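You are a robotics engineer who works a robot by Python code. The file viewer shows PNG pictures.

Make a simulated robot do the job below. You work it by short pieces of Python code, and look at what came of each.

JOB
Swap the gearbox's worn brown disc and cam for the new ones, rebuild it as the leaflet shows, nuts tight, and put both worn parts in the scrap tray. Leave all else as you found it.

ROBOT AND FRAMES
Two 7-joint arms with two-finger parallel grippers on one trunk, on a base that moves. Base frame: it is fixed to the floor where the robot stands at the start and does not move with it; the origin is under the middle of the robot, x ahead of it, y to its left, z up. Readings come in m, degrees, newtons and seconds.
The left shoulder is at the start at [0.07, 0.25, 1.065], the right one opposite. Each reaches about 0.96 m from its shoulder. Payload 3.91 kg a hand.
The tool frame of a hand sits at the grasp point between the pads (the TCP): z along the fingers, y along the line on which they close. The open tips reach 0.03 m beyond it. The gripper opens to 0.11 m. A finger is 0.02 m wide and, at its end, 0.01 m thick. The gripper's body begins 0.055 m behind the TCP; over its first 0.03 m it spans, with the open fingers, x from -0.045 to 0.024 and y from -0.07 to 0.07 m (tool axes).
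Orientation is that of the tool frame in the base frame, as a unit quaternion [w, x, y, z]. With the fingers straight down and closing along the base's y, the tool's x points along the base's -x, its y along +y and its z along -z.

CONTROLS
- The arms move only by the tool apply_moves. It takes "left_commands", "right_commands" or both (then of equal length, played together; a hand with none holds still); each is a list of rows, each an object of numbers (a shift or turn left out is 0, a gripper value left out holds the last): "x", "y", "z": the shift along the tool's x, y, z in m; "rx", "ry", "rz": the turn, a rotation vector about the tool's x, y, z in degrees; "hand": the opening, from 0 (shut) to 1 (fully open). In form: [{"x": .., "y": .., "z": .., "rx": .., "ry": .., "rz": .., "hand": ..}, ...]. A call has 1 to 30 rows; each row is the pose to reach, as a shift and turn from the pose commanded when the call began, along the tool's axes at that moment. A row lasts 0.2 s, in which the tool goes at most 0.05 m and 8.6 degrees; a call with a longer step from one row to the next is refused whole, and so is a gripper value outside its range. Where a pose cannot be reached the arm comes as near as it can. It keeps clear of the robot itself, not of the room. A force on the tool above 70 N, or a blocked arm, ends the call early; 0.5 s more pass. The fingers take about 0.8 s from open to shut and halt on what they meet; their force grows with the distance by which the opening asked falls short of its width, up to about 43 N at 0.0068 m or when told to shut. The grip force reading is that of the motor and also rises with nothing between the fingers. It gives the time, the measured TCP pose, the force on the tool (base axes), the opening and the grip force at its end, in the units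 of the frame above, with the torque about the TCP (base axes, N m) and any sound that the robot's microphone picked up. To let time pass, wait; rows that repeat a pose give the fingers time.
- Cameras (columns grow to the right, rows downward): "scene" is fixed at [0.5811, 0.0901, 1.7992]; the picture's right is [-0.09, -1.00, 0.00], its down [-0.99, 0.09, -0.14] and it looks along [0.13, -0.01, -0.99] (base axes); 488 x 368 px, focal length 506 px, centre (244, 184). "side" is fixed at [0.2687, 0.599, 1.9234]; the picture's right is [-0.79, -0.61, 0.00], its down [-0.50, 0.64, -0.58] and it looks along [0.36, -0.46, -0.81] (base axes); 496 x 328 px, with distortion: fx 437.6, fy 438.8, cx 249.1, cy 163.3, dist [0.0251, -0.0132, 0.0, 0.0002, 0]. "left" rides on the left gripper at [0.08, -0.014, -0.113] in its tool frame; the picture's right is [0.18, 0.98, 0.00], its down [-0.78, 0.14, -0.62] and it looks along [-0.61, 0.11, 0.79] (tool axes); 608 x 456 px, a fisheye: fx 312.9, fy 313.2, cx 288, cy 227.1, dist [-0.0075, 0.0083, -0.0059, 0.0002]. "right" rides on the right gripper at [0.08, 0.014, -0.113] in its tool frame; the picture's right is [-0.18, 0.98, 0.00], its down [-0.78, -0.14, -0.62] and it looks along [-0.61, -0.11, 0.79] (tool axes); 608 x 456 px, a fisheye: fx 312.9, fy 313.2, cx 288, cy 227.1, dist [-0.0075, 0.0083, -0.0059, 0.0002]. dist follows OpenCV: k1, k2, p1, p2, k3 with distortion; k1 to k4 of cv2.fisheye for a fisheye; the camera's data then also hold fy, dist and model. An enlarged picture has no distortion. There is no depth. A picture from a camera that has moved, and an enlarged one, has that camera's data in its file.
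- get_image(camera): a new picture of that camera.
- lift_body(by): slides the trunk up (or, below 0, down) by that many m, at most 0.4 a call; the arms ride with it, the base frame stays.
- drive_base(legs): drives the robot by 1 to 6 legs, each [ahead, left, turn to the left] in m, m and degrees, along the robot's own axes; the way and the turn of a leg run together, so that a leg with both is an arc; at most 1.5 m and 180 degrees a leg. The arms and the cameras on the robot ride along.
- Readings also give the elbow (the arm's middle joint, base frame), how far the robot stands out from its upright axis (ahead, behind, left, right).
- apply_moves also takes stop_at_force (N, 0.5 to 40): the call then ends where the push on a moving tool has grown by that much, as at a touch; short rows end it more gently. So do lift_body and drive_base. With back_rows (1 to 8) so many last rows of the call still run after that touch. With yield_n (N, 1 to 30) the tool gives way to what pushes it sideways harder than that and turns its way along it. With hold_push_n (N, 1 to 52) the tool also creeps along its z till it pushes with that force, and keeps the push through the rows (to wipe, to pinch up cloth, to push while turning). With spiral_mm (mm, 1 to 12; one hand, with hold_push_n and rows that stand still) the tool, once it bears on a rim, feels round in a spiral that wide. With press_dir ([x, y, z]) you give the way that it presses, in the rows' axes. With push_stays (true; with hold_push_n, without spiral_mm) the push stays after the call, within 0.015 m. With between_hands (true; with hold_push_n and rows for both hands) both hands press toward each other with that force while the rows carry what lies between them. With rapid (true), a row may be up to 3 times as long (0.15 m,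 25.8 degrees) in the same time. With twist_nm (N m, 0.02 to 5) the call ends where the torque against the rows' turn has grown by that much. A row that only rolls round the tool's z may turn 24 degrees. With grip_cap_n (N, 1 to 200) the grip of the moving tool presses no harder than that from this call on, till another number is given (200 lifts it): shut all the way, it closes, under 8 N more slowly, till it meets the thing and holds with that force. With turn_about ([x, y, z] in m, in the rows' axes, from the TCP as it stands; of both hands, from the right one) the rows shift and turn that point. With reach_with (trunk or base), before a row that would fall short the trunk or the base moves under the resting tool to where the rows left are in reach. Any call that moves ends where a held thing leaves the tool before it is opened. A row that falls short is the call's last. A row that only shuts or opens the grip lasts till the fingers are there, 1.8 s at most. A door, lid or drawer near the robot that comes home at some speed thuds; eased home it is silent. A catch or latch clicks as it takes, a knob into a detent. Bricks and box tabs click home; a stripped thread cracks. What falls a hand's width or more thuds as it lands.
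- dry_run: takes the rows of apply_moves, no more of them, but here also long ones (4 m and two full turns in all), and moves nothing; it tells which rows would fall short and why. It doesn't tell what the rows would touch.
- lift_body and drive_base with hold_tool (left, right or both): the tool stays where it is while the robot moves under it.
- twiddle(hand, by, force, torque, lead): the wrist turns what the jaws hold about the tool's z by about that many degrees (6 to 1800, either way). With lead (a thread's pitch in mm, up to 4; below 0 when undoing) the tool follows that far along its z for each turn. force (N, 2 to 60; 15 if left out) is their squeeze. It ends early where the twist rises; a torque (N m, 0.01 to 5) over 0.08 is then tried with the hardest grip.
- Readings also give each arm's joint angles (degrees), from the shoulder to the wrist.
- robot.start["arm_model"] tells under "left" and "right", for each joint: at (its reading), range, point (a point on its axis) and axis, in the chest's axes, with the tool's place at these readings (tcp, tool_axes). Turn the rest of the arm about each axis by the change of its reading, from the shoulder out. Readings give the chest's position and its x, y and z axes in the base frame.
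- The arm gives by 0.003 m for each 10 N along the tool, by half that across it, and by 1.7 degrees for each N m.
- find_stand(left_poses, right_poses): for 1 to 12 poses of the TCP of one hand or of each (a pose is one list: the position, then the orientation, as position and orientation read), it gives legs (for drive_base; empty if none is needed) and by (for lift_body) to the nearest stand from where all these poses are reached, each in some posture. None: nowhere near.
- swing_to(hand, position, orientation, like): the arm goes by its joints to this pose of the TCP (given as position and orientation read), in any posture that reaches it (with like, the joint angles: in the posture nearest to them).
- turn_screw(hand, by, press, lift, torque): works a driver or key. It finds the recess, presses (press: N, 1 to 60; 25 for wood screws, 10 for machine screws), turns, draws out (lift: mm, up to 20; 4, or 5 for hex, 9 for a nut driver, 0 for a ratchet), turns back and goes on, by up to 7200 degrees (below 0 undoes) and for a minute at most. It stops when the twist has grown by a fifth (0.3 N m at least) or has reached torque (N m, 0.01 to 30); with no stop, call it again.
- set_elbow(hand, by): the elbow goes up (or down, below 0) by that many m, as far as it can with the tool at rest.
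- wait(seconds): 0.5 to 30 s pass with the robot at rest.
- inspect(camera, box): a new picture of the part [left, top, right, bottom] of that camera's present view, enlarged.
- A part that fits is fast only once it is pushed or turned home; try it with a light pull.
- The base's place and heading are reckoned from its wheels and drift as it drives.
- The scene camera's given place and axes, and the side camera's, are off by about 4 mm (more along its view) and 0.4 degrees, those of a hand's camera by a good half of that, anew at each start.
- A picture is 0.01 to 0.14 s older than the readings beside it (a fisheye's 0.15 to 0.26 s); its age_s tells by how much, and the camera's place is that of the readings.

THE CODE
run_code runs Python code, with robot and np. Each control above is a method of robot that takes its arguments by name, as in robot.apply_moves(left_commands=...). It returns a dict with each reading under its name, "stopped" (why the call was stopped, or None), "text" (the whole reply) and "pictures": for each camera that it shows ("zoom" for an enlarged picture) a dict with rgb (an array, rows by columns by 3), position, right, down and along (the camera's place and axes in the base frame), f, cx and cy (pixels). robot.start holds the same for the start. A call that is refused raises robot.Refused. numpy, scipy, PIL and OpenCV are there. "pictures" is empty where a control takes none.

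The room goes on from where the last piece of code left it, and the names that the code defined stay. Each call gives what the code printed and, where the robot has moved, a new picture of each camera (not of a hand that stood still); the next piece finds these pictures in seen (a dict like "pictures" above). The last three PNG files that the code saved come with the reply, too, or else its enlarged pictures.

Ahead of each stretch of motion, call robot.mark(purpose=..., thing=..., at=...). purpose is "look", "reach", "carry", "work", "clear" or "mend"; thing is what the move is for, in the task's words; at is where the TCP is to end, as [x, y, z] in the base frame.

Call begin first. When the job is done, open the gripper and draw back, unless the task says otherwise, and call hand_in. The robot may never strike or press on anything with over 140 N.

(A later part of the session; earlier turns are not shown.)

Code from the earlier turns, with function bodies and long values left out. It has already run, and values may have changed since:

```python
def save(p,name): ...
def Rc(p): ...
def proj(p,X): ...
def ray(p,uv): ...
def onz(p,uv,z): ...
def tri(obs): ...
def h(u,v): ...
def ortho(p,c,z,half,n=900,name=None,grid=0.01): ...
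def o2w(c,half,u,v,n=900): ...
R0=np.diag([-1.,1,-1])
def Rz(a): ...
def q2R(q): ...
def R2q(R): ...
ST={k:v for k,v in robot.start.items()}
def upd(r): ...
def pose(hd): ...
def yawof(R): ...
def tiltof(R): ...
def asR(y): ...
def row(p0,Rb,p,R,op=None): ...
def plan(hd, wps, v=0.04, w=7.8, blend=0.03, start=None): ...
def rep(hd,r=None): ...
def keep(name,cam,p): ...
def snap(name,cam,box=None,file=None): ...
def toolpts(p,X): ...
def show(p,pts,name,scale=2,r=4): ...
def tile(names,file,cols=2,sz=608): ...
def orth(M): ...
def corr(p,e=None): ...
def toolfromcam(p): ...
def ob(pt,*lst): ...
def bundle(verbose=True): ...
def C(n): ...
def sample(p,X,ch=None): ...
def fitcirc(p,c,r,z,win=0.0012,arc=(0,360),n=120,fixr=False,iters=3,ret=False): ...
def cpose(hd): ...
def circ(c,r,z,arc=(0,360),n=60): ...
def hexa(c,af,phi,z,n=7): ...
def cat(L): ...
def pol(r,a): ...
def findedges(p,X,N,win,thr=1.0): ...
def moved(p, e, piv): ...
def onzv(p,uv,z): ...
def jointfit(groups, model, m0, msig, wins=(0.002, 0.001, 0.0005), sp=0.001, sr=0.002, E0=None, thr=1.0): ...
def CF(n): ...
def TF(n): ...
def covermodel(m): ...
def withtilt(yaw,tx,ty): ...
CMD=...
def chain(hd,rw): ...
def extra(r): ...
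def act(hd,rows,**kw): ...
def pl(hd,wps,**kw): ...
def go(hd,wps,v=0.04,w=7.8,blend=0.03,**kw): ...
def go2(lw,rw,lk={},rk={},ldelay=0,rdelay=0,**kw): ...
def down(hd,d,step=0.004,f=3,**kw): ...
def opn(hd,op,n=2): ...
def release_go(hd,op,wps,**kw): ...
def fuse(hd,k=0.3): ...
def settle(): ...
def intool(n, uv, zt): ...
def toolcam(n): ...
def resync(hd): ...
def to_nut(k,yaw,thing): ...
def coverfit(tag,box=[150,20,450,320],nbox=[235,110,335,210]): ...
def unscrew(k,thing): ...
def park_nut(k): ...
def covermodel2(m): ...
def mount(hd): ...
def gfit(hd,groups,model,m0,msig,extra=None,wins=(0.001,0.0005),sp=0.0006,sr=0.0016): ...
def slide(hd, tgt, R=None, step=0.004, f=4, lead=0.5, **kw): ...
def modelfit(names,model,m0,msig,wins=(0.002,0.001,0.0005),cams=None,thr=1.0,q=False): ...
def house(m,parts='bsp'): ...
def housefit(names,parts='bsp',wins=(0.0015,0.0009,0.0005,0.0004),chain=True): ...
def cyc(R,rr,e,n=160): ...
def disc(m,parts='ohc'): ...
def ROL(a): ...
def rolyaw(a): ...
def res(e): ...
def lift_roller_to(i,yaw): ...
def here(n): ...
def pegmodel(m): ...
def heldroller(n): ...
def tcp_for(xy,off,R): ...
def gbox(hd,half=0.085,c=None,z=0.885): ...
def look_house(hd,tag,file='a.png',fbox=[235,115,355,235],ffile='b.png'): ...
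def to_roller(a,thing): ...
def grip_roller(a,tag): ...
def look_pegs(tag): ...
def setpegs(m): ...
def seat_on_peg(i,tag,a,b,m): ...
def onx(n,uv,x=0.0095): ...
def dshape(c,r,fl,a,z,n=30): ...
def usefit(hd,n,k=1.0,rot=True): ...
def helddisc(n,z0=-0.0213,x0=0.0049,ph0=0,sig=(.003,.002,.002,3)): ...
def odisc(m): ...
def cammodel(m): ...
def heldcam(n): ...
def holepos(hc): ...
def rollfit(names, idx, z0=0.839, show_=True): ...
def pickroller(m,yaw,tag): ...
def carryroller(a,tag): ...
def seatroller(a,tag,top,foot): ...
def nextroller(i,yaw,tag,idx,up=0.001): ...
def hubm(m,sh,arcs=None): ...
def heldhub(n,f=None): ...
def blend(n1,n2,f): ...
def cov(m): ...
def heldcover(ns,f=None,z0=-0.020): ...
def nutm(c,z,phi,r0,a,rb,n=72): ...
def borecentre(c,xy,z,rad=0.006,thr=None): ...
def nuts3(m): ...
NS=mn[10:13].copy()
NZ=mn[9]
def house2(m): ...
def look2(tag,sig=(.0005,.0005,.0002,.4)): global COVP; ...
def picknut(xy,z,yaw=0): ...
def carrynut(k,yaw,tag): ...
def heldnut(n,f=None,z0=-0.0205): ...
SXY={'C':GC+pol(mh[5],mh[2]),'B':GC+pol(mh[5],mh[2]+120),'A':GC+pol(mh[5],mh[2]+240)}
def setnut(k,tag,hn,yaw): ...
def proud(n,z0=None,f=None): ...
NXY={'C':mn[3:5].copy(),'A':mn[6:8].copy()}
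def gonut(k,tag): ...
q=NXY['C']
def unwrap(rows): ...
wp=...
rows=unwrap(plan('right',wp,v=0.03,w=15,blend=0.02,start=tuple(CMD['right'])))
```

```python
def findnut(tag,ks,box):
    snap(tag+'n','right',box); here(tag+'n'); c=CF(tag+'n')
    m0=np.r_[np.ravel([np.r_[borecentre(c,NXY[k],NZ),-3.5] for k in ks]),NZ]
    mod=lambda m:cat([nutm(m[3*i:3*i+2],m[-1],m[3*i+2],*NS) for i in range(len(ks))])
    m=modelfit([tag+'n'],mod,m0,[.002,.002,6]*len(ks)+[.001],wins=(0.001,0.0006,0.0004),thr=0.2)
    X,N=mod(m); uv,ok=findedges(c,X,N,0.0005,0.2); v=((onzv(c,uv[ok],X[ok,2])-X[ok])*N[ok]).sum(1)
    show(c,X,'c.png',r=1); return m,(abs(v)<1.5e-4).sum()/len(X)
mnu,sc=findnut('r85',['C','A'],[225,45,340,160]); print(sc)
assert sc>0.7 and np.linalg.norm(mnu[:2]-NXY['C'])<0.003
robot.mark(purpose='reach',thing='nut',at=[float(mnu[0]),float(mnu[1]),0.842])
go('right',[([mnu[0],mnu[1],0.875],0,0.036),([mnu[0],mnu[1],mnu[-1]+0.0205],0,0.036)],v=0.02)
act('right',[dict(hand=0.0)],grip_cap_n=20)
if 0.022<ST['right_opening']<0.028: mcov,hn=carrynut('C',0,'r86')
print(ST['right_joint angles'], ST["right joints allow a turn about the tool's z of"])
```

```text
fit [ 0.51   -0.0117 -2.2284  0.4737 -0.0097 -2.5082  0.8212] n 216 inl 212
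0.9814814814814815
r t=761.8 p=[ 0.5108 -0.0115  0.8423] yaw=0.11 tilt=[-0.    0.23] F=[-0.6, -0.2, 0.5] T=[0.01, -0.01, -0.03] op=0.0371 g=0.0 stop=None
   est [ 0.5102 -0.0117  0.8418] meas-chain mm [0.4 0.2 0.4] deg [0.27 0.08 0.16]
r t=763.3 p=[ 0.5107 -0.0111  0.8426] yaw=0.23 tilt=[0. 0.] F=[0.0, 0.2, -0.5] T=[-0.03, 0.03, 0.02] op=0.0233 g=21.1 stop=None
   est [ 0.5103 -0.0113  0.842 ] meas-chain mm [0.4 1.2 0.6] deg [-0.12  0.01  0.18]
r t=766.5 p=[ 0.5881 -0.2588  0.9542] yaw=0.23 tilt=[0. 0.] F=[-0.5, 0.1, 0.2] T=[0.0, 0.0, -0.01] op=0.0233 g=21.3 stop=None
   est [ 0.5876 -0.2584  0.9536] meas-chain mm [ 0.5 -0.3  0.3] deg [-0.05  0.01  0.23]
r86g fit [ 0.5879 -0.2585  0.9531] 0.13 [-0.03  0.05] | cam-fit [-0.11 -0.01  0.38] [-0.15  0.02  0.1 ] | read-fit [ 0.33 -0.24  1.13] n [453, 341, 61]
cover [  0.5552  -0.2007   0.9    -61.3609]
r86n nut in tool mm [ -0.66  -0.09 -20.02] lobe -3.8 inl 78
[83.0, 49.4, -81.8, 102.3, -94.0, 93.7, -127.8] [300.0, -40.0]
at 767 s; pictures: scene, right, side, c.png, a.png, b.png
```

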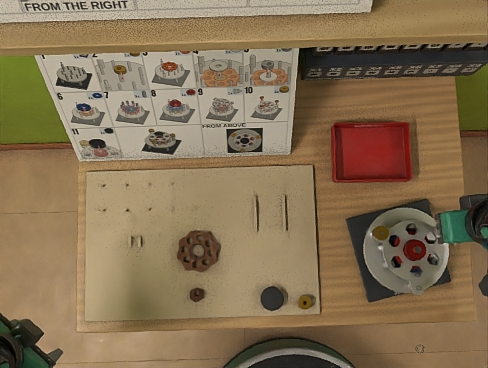

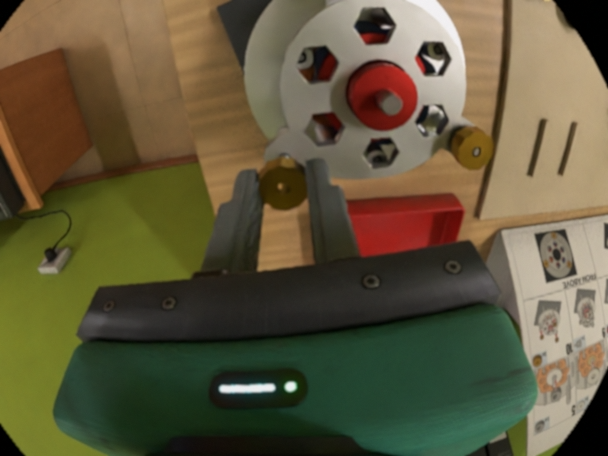

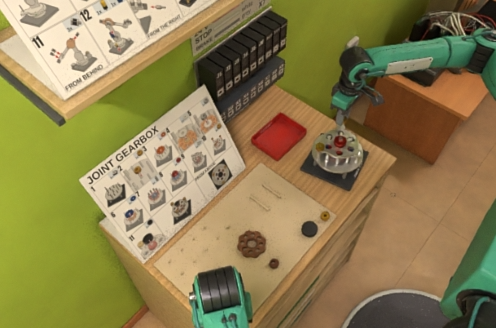

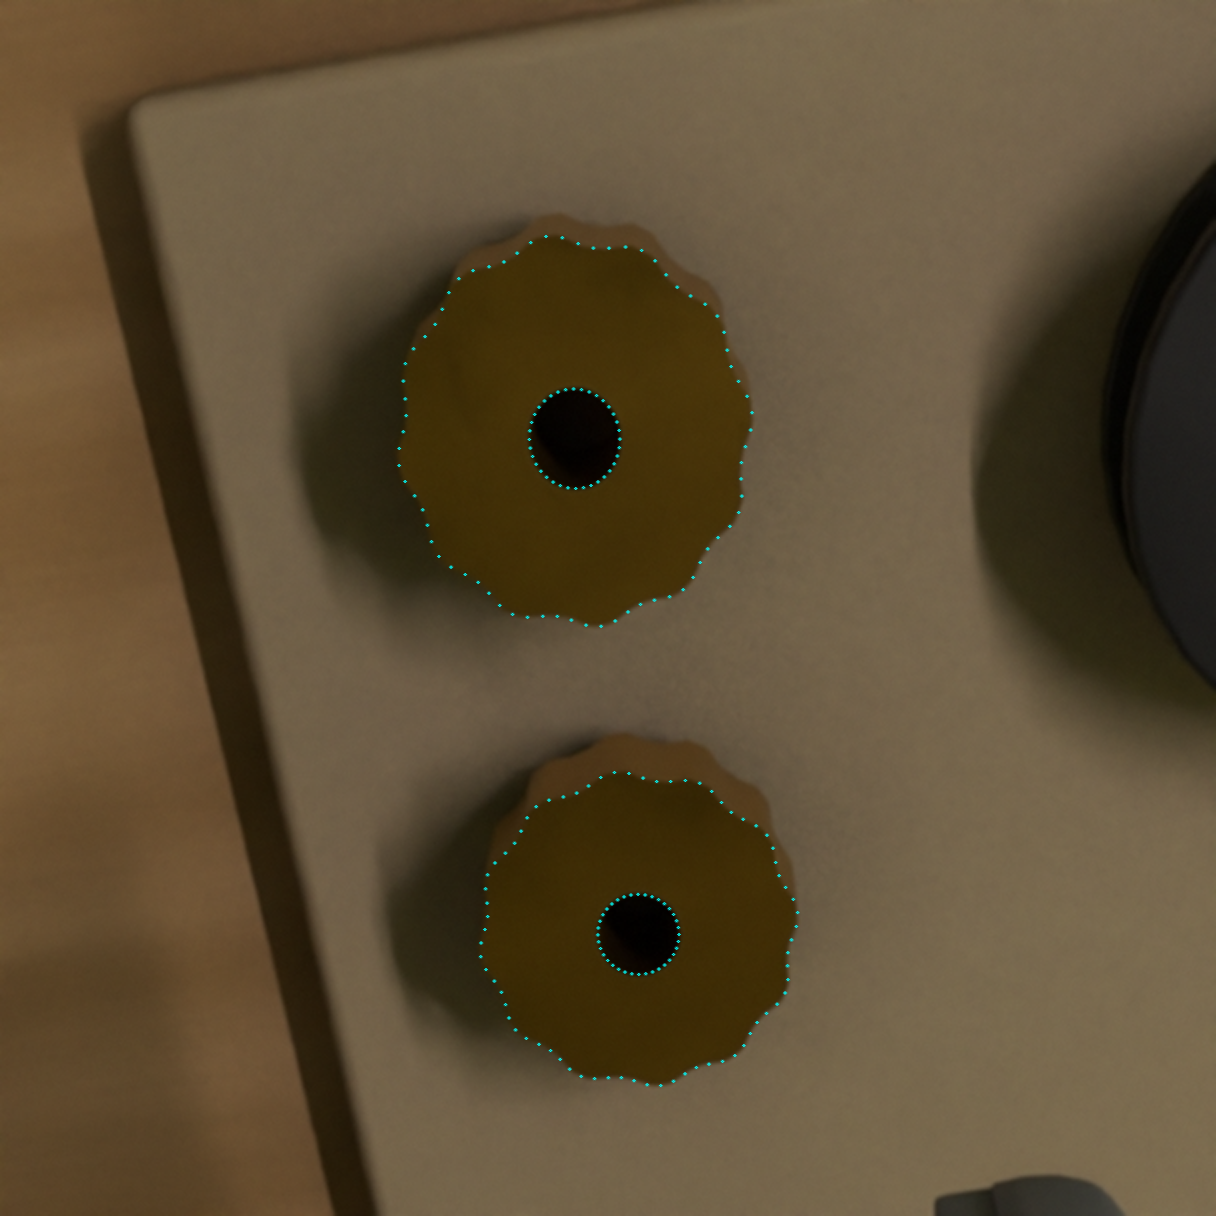

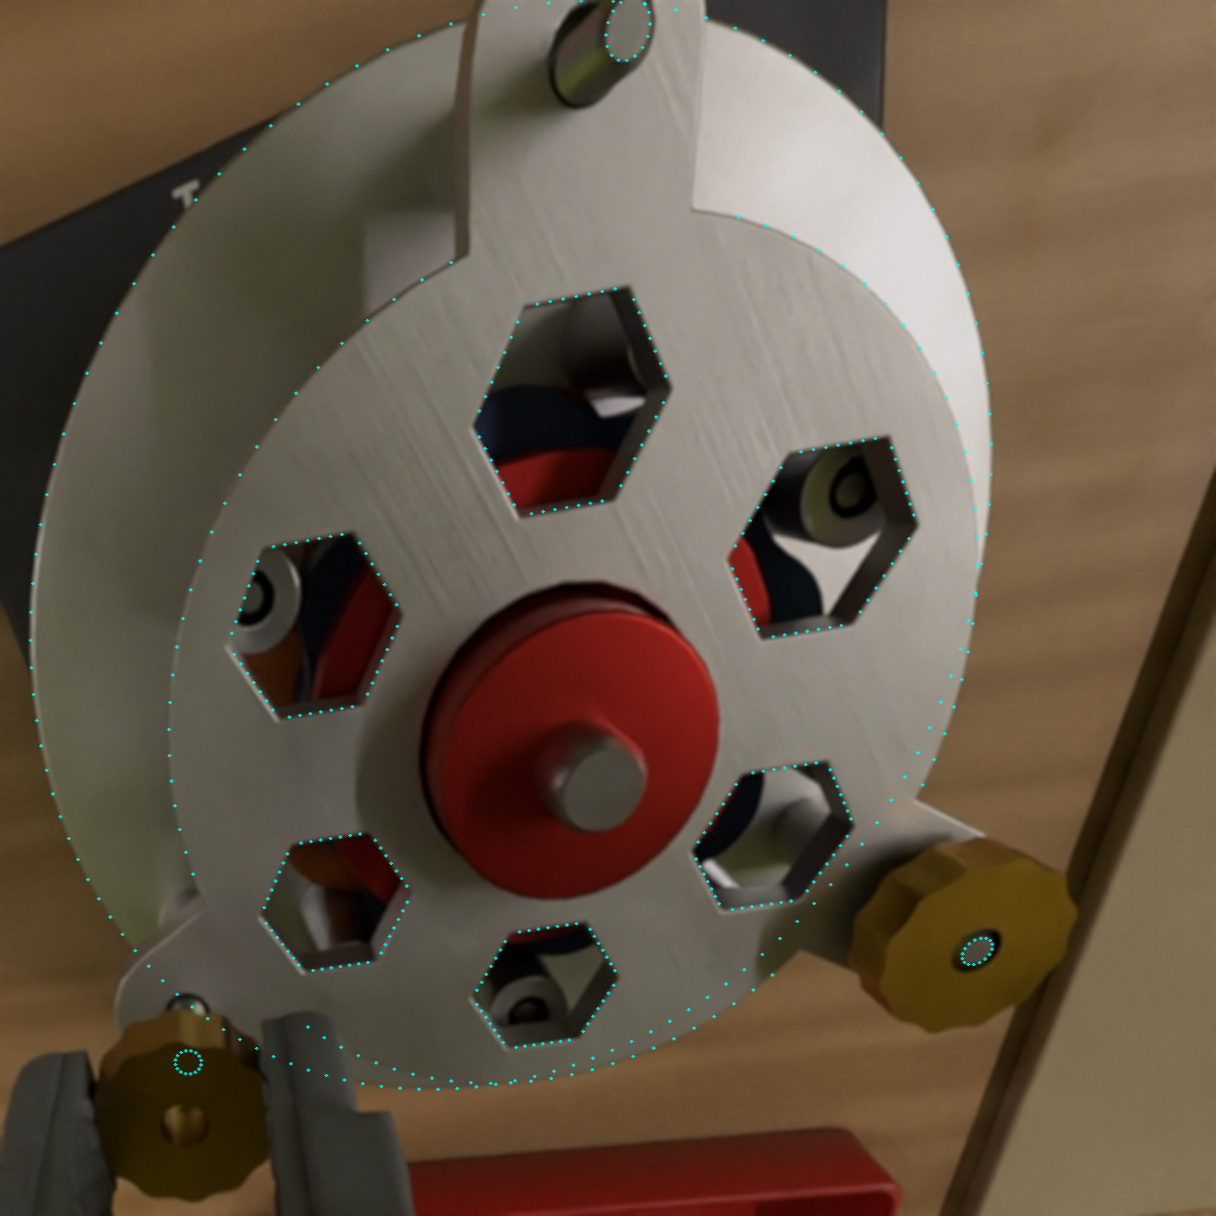

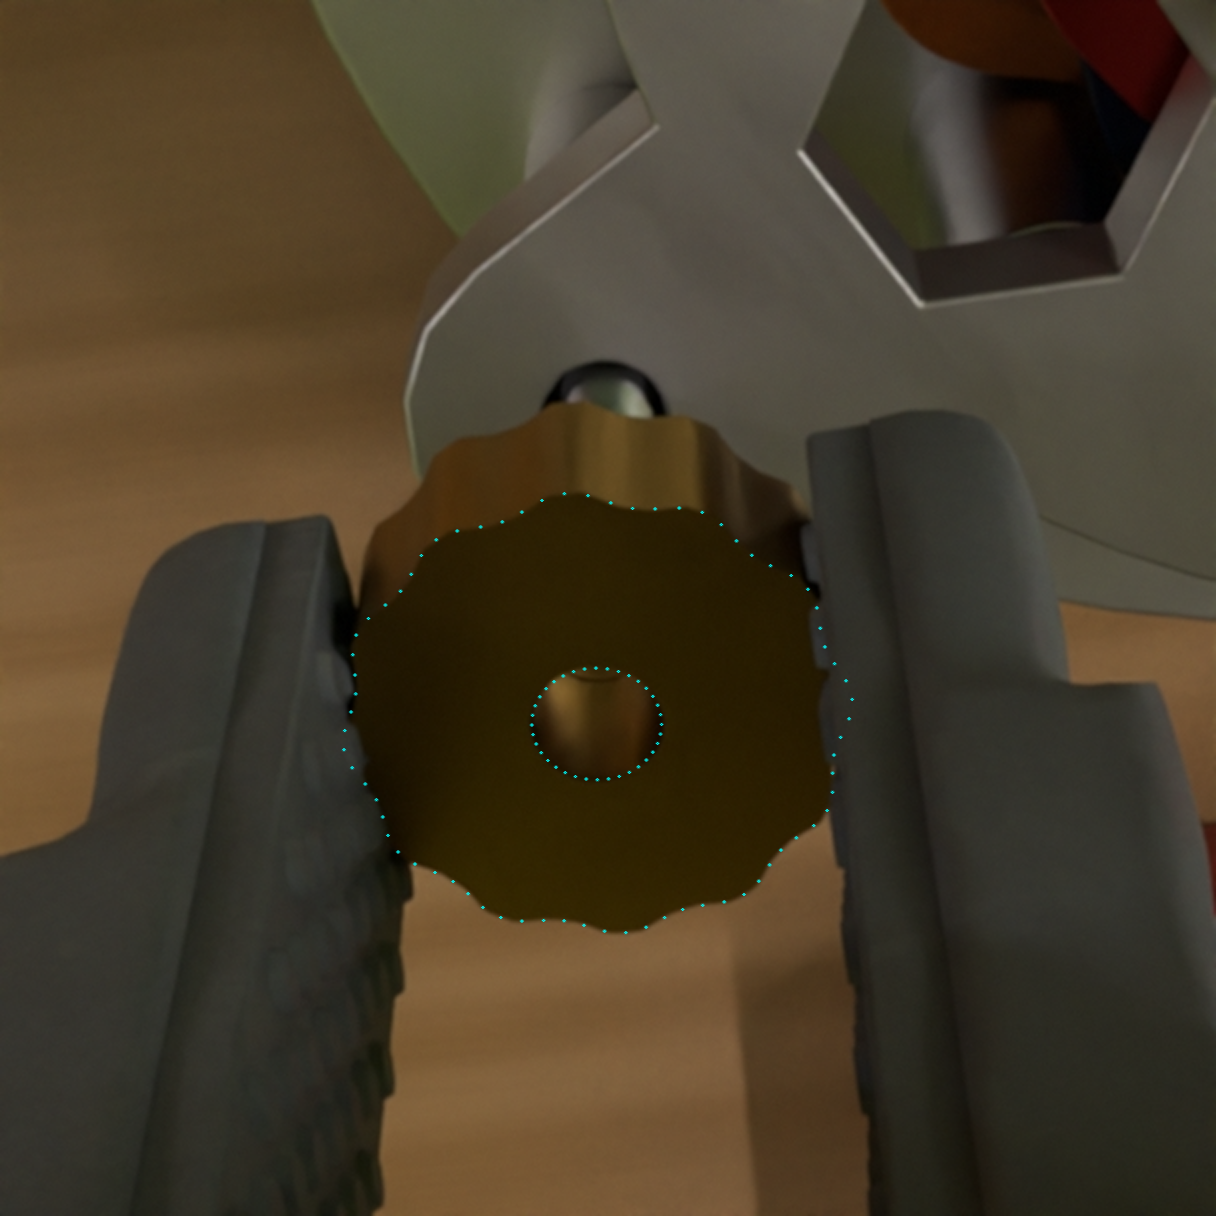

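```python
def setnut(k,tag,hn,yaw):
    usefit('right',tag+'g'); t=tcp_for(SXY[k],[hn[0]*0.5,hn[1],0],asR(yaw))
    return slide('right',[t[0],t[1],0.9179-hn[2]-0.0025],R=yaw,step=0.0015,f=4,lead=0.17)
def screw(k):
    robot.mark(purpose='work',thing='screw on the nut',at=[float(SXY[k][0]),float(SXY[k][1]),0.9345])
    act('right',[dict(z=0.0006)],grip_cap_n=200)
    r=upd(robot.twiddle(hand='right',by=1800,force=20,torque=0.6,lead=1.0)); rep('right'); extra(r); resync('right'); return r
r=setnut('C','r86',hn,0)
top=CMD['right'][0][2]+hn[2]; print('top',top)
if r['stopped'] and 0.916<top<0.9198:
    r=screw('C'); snap('r87n','right',[225,120,345,240],'b.png'); proud('r87n')
print(ST['right_joint angles'], ST["right joints allow a turn about the tool's z of"])
```

```text
r t=768.8 p=[ 0.588  -0.2595  0.9479] yaw=-0.34 tilt=[0. 0.] F=[1.2, -0.1, -0.7] T=[0.02, -0.05, 0.02] op=0.0233 g=21.0 stop=stopped in row 7 (right hand): the force on the tool changed by as much as was asked; the commanded pose now lies on the row's line, as far along as the tool got
  > stopped in row 7 (right hand): the force on the tool changed by as much as was asked; the commanded pose now lies on the row's line, as far along as the tool got
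   est [ 0.5877 -0.2595  0.9472] meas-chain mm [-0.  -1.5 11.8] deg [-0.01  0.04 -0.31]
top 0.9271703282877543
[82.4, 49.4, -82.0, 102.4, -94.5, 93.2, -127.2] [300.0, -40.0]
at 769 s; pictures: scene, right, side
```

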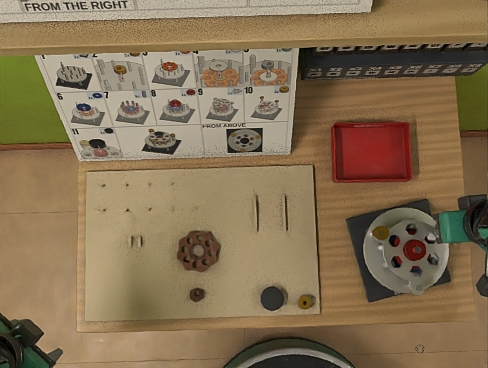

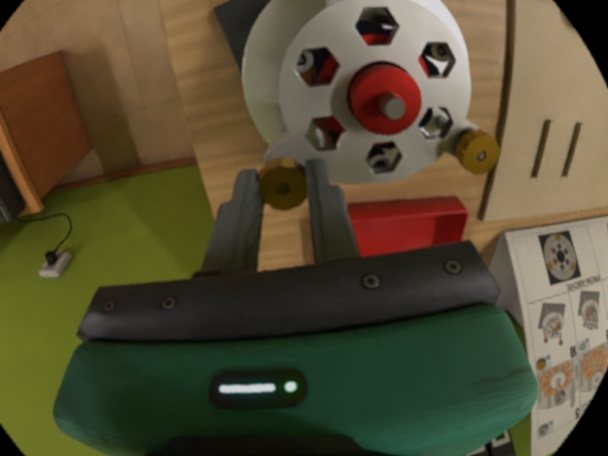

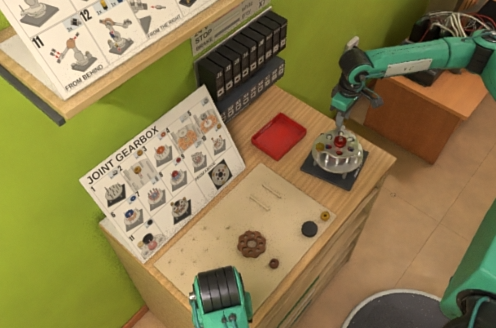

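```python
settle(); rep('right'); m=look2('r87'); hn2=heldnut('r87n',z0=hn[2])
c=CF('r87n'); p,R=TF('r87n'); nc=p+R@R0@hn2[:3]; print('nut',nc,'stud',SXY['C'],'diff mm',(nc[:2]-SXY['C'])*1e3)
show(c,np.vstack([nutm(nc[:2],nc[2],hn2[3]+yawof(R),*NS)[0],circ(SXY['C'],0.003,0.8998,n=30)[0]]),'b.png',r=1)
c=CF('r86n'); show(c,circ(SXY['C'],0.003,0.8998,n=30)[0],'c.png',r=1)
```

```text
r t=769.3 p=[ 0.5879 -0.2594  0.9479] yaw=-0.34 tilt=[ 0.11 -0.11] F=[2.6, -0.7, -1.0] T=[-0.03, -0.1, -0.03] op=0.0233 g=20.8 stop=None
r87g fit [ 0.5876 -0.2581  0.9469] -0.37 [-0.   -0.03] | cam-fit [-0.27 -1.27 -0.39] [-0.06 -0.03  0.06] | read-fit [ 0.35 -1.26  1.05] n [459, 339, 66]
cover [  0.5552  -0.2007   0.9    -61.3126]
r87n nut in tool mm [ -0.7   -0.08 -19.95] lobe -4.1 inl 84
nut [ 0.5869 -0.2582  0.9269] stud [ 0.5874 -0.2582] diff mm [-0.5395 -0.0587]
at 769 s; pictures: scene, side, a.png, b.png, c.png
```

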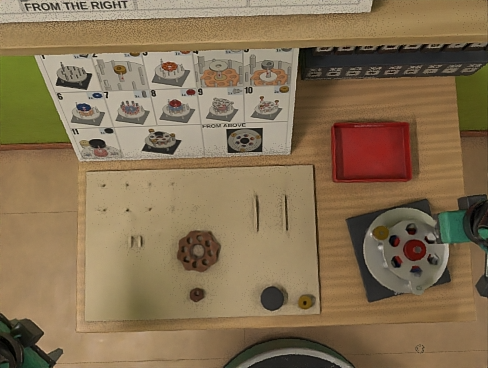

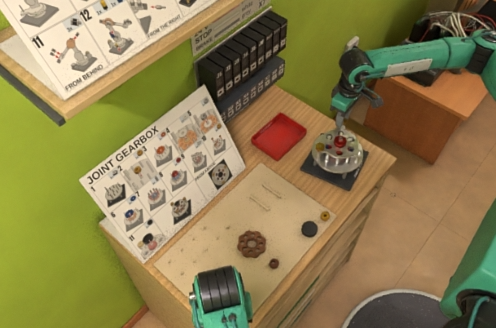

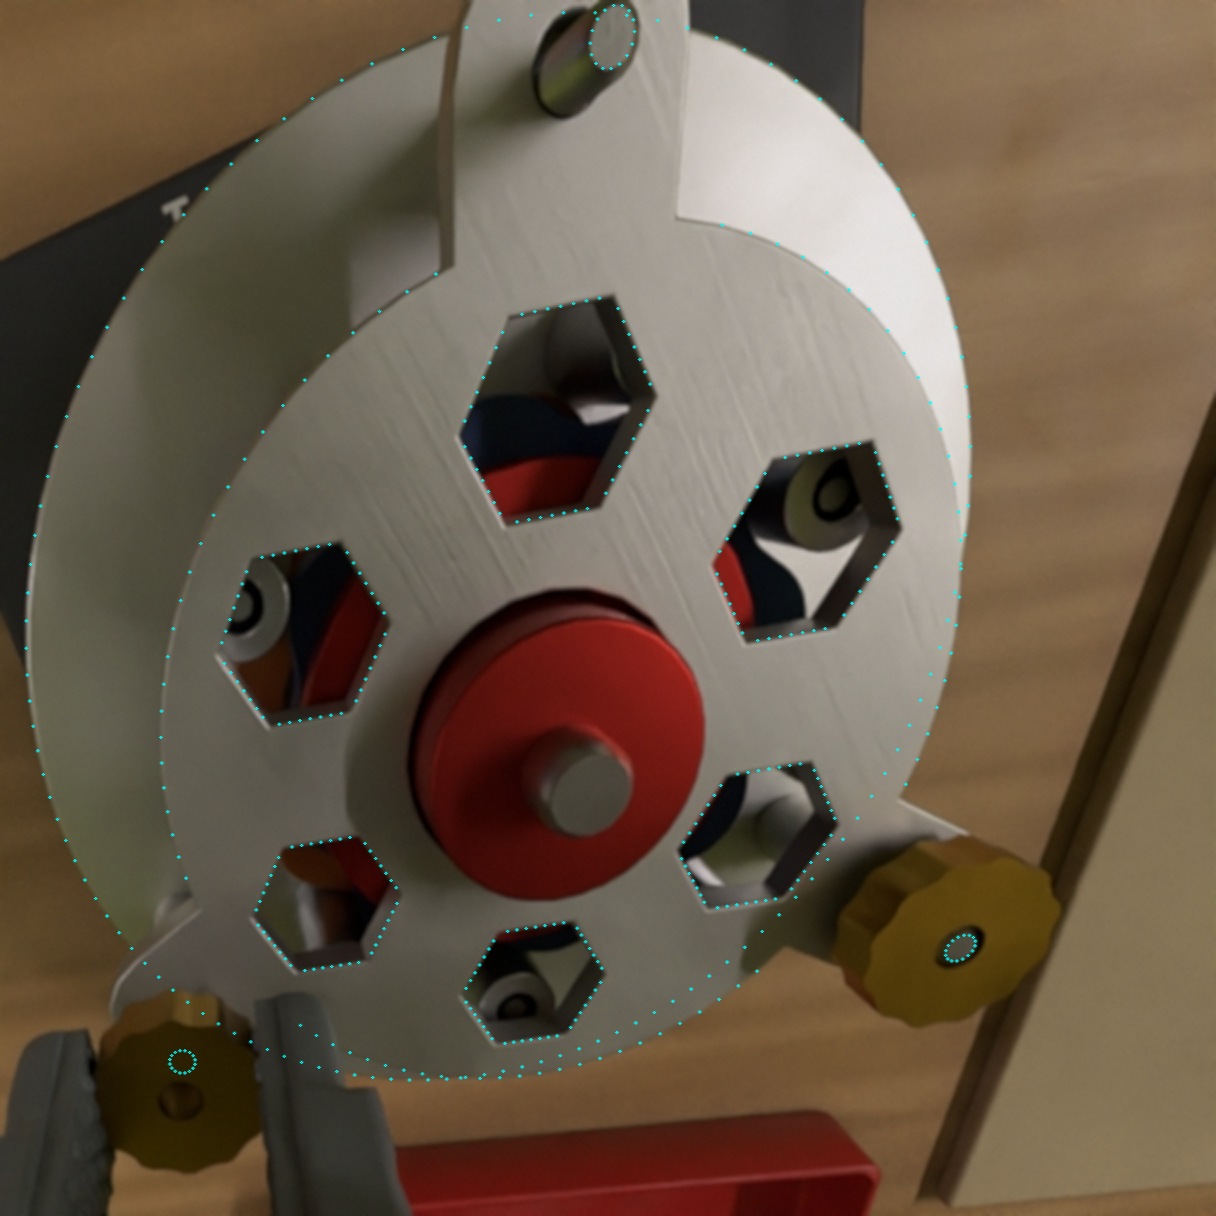

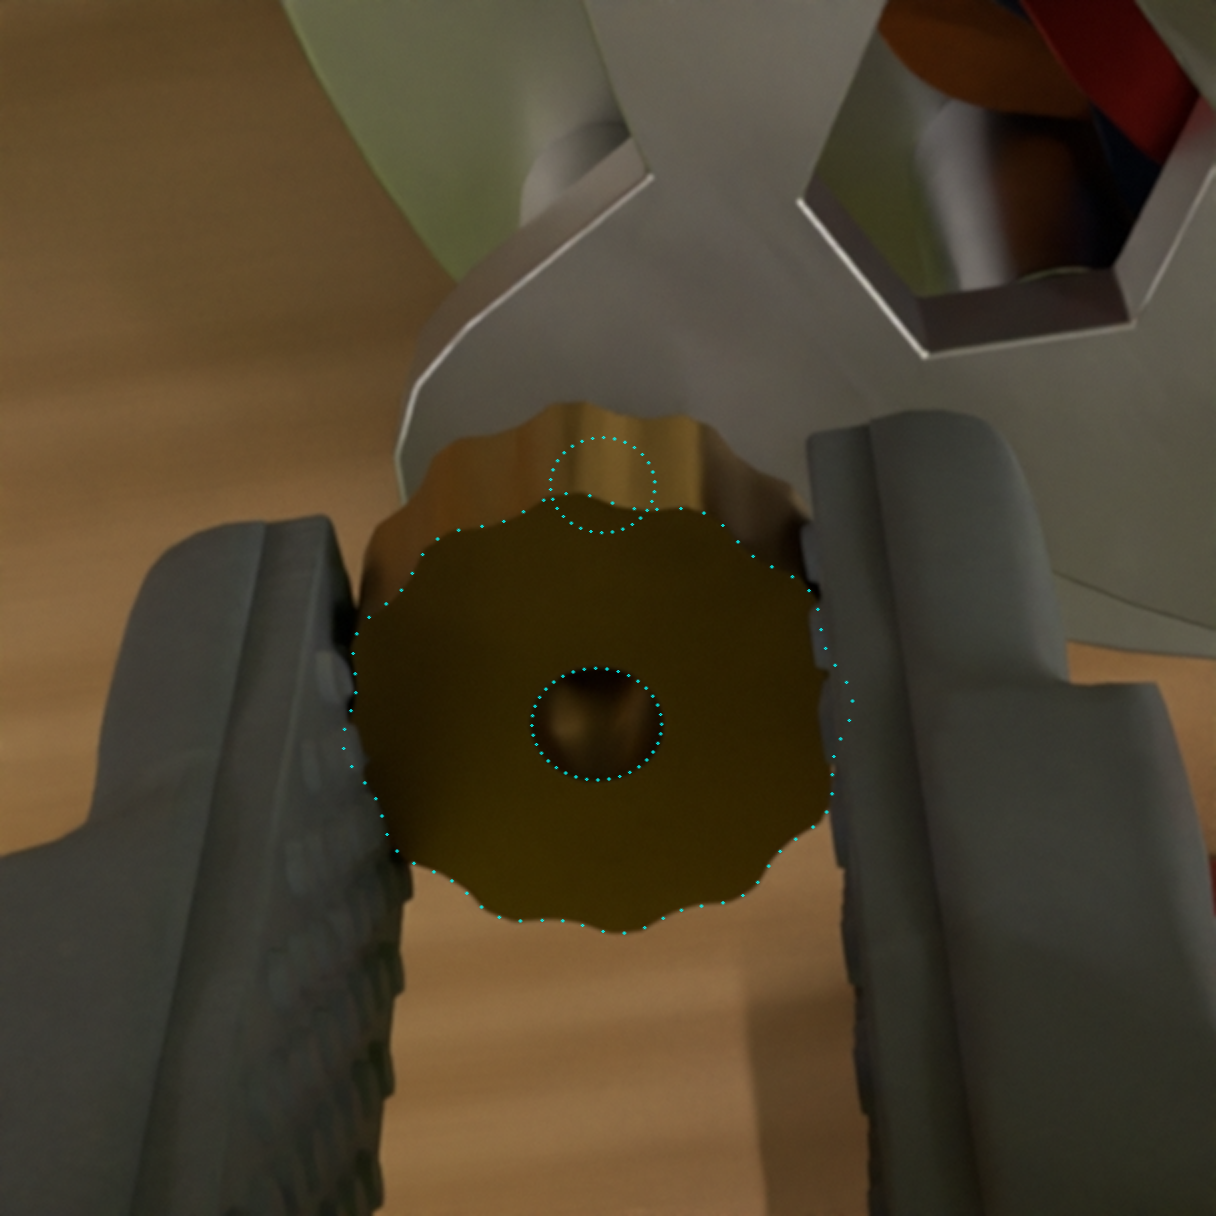

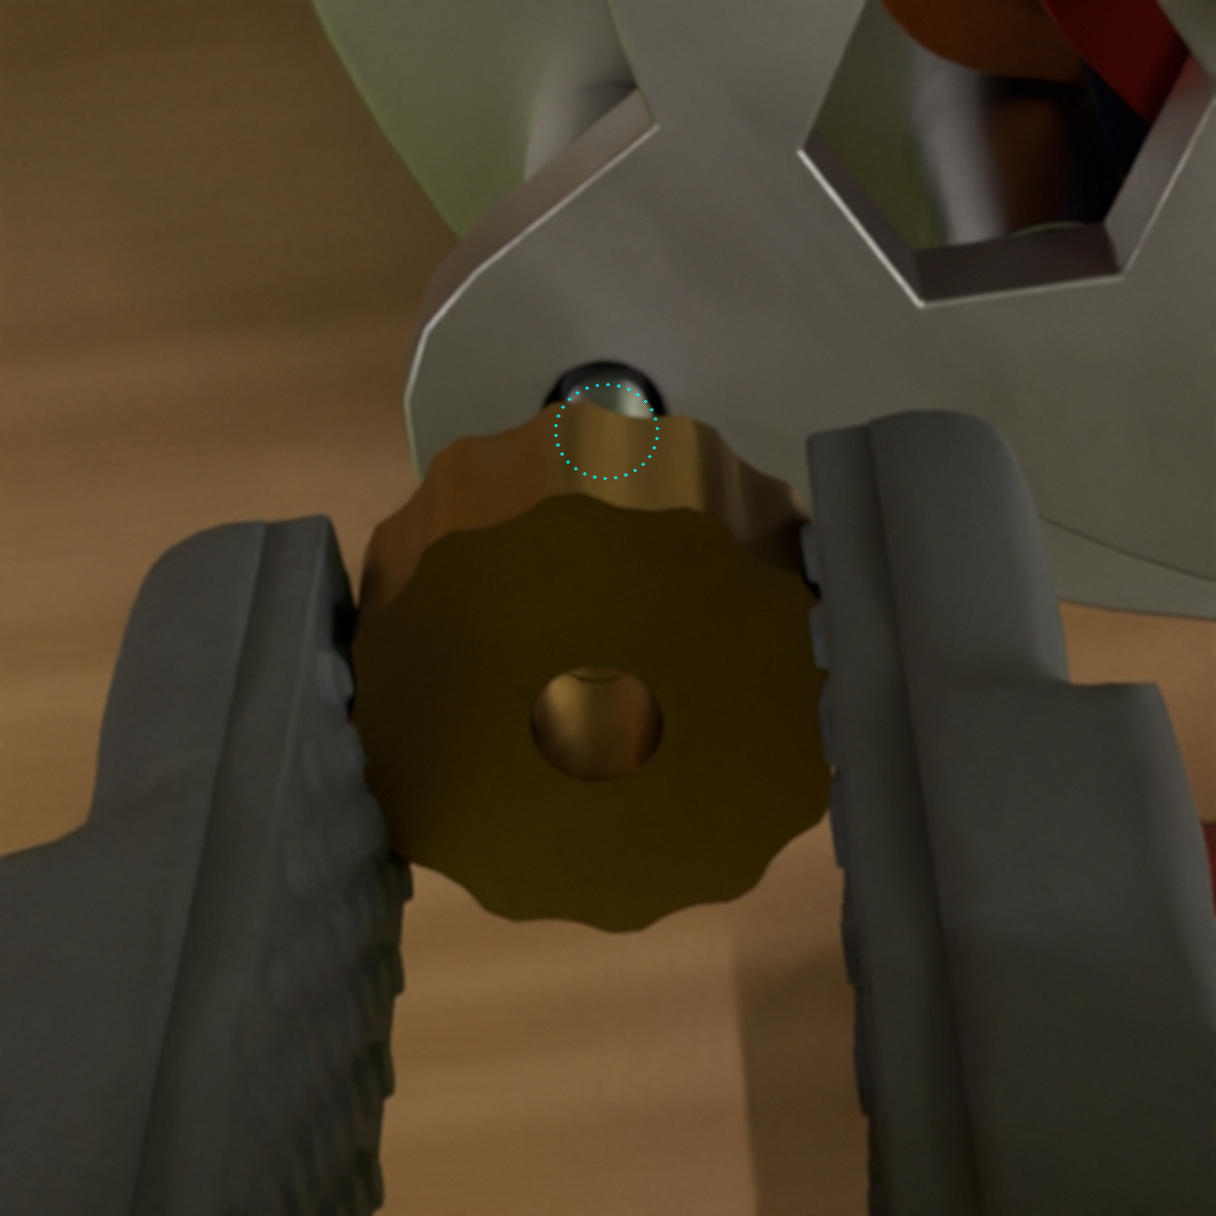

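```python
usefit('right','r87g'); p,R=CMD['right']
r=slide('right',[p[0]+0.0007,p[1],0.9355],R=-0.2,step=0.0012,f=5,lead=0.12)
top=CMD['right'][0][2]+hn[2]; print('top',top)
if r['stopped'] and 0.916<top<0.9198:
    r=screw('C'); snap('r88n','right',[225,120,345,240],'b.png'); proud('r88n')
print(ST['right_joint angles'], ST["right joints allow a turn about the tool's z of"])
```

```text
r t=771.7 p=[ 0.5899 -0.2597  0.9381] yaw=-0.34 tilt=[0. 0.] F=[0.1, 2.2, -0.6] T=[-0.05, -0.02, 0.02] op=0.0233 g=21.1 stop=stopped in row 9 (right hand): the force on the tool changed by as much as was asked; the commanded pose now lies on the row's line, as far along as the tool got
  > stopped in row 9 (right hand): the force on the tool changed by as much as was asked; the commanded pose now lies on the row's line, as far along as the tool got
   est [ 0.5893 -0.2596  0.9382] meas-chain mm [ 1.  -1.5  2.7] deg [-0.01 -0.01 -0.1 ]
top 0.9181509040090603
r t=772.7 p=[ 0.5898 -0.2596  0.938 ] yaw=-0.34 tilt=[-0.   -0.11] F=[2.8, -4.9, 2.4] T=[0.02, -0.01, 0.0] op=0.023 g=41.6 stop=None
   est [ 0.5892 -0.2595  0.9377] meas-chain mm [-0.2  0.2  0.3] deg [-0.15  0.02 -0.08]
r t=830.6 p=[ 0.5877 -0.2595  0.9342] yaw=79.45 tilt=[ 0.18 -0.75] F=[-0.3, 0.1, 0.9] T=[0.02, 0.02, -0.03] op=0.0373 g=0.0 stop=None
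  > fingers rolled: 1180.0
  > strokes: 7
   est [ 0.5874 -0.2584  0.9347] 79.43 [ 0.17 -0.8 ]
r88n C inl 95 stud tip above nut mm -0.585 side -0.013 lobe az 15.8 r 2.00
[60.6, 43.2, -53.7, 102.4, -109.1, 108.7, 149.7] [300.0, -40.0]
at 831 s; pictures: scene, right, side, b.png
```

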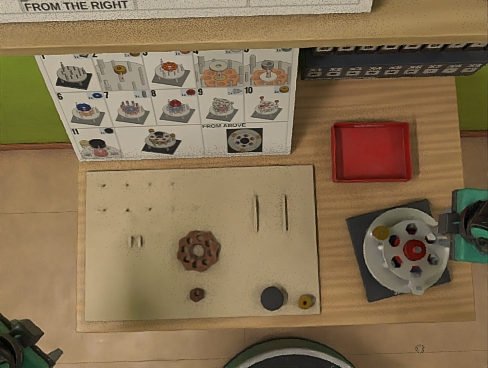

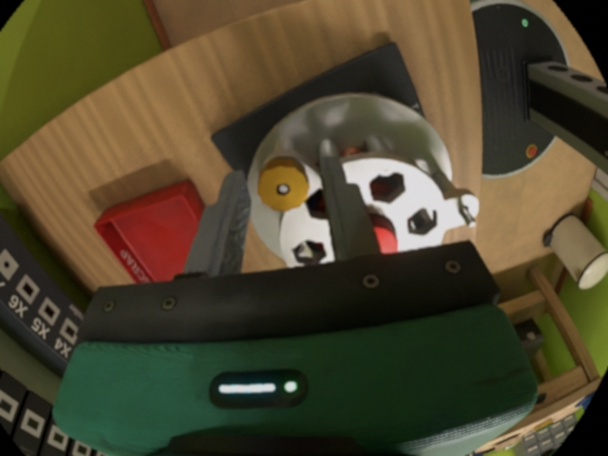

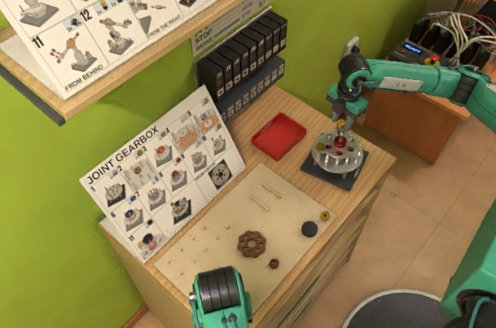

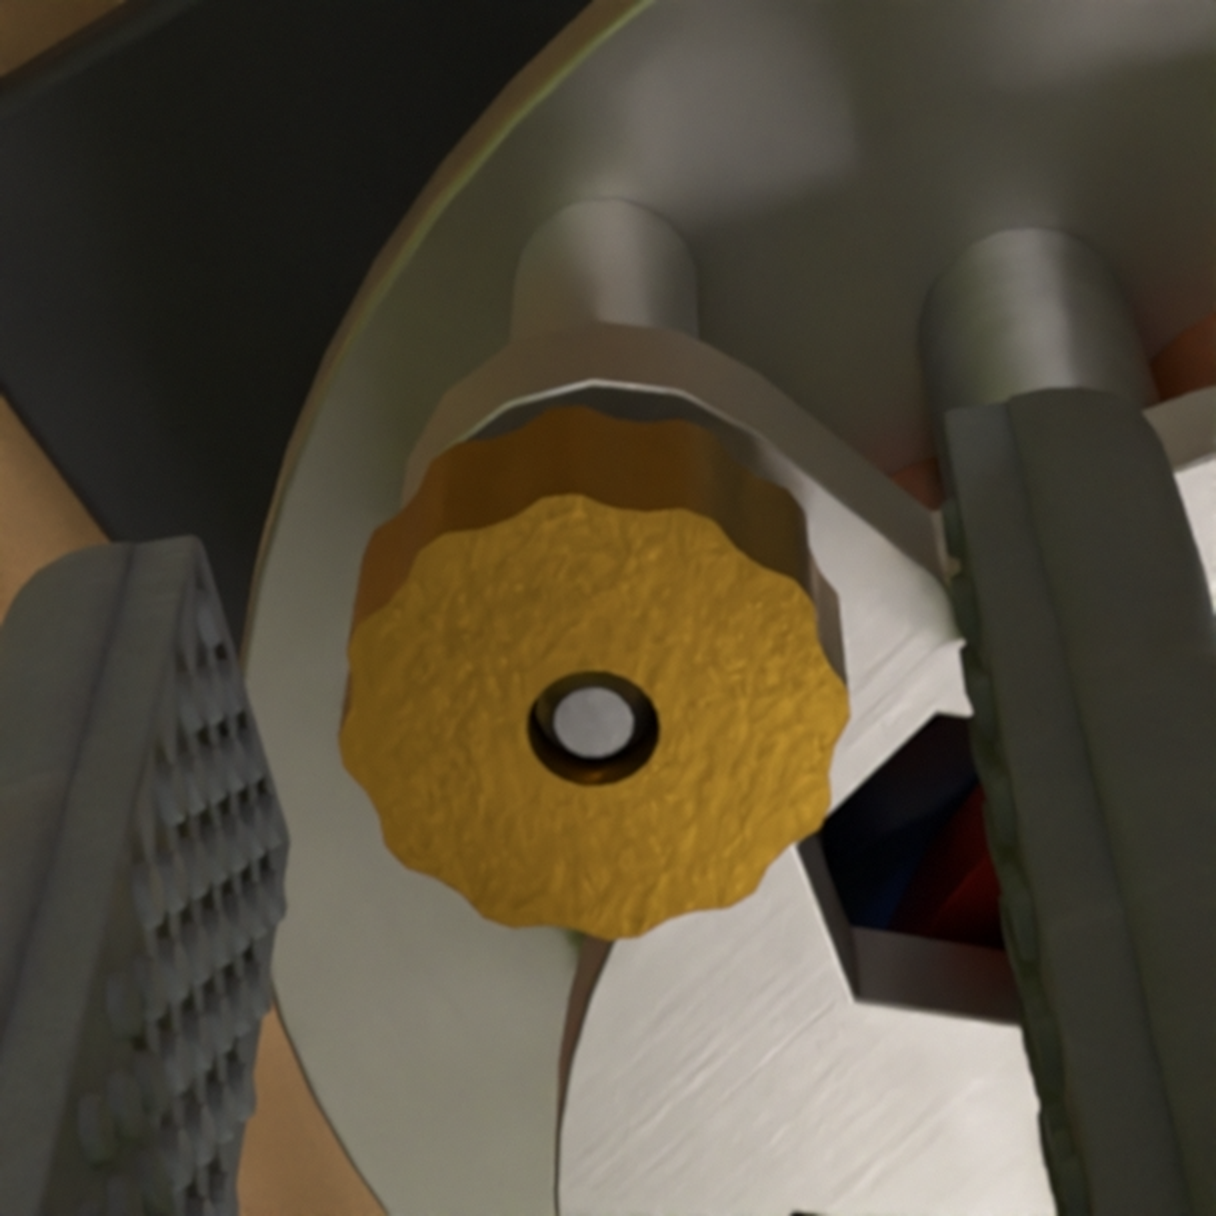

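```python
r=upd(robot.twiddle(hand='right',by=720,force=20,torque=0.6,lead=1.0)); rep('right'); extra(r); resync('right')
settle(); m=look2('r89'); proud('r89n',f='b.png')
print(ST['right_joint angles'], ST['right_elbow'])
```

```text
r t=863.1 p=[ 0.5874 -0.2596  0.9337] yaw=108.80 tilt=[-0.21 -0.69] F=[0.4, 0.5, 0.2] T=[0.02, 0.03, -0.01] op=0.0371 g=0.0 stop=it turns too hard, or the strokes slip, at about 0.38 N m
  > fingers rolled: 320.0
  > strokes: 4
  > stopped: it turns too hard, or the strokes slip, at about 0.38 N m
   est [ 0.5876 -0.2591  0.9337] 108.87 [-0.19 -0.7 ]
r89g fit [ 0.5877 -0.2577  0.9332] 108.84 [-0.18 -0.81] | cam-fit [ 0.23 -0.94  0.56] [ 0.09 -0.02  0.1 ] | read-fit [-0.25 -1.88  0.52] n [324, 251, 93]
cover [  0.5552  -0.2004   0.8999 -61.6593]
r89n C inl 99 stud tip above nut mm 0.179 side -0.003 lobe az 9.2 r 2.01
[61.9, 43.9, -55.7, 102.1, -107.8, 107.6, 120.4] [0.3391, -0.517, 1.0213]
at 864 s; pictures: scene, right, side, a.png, b.png
```

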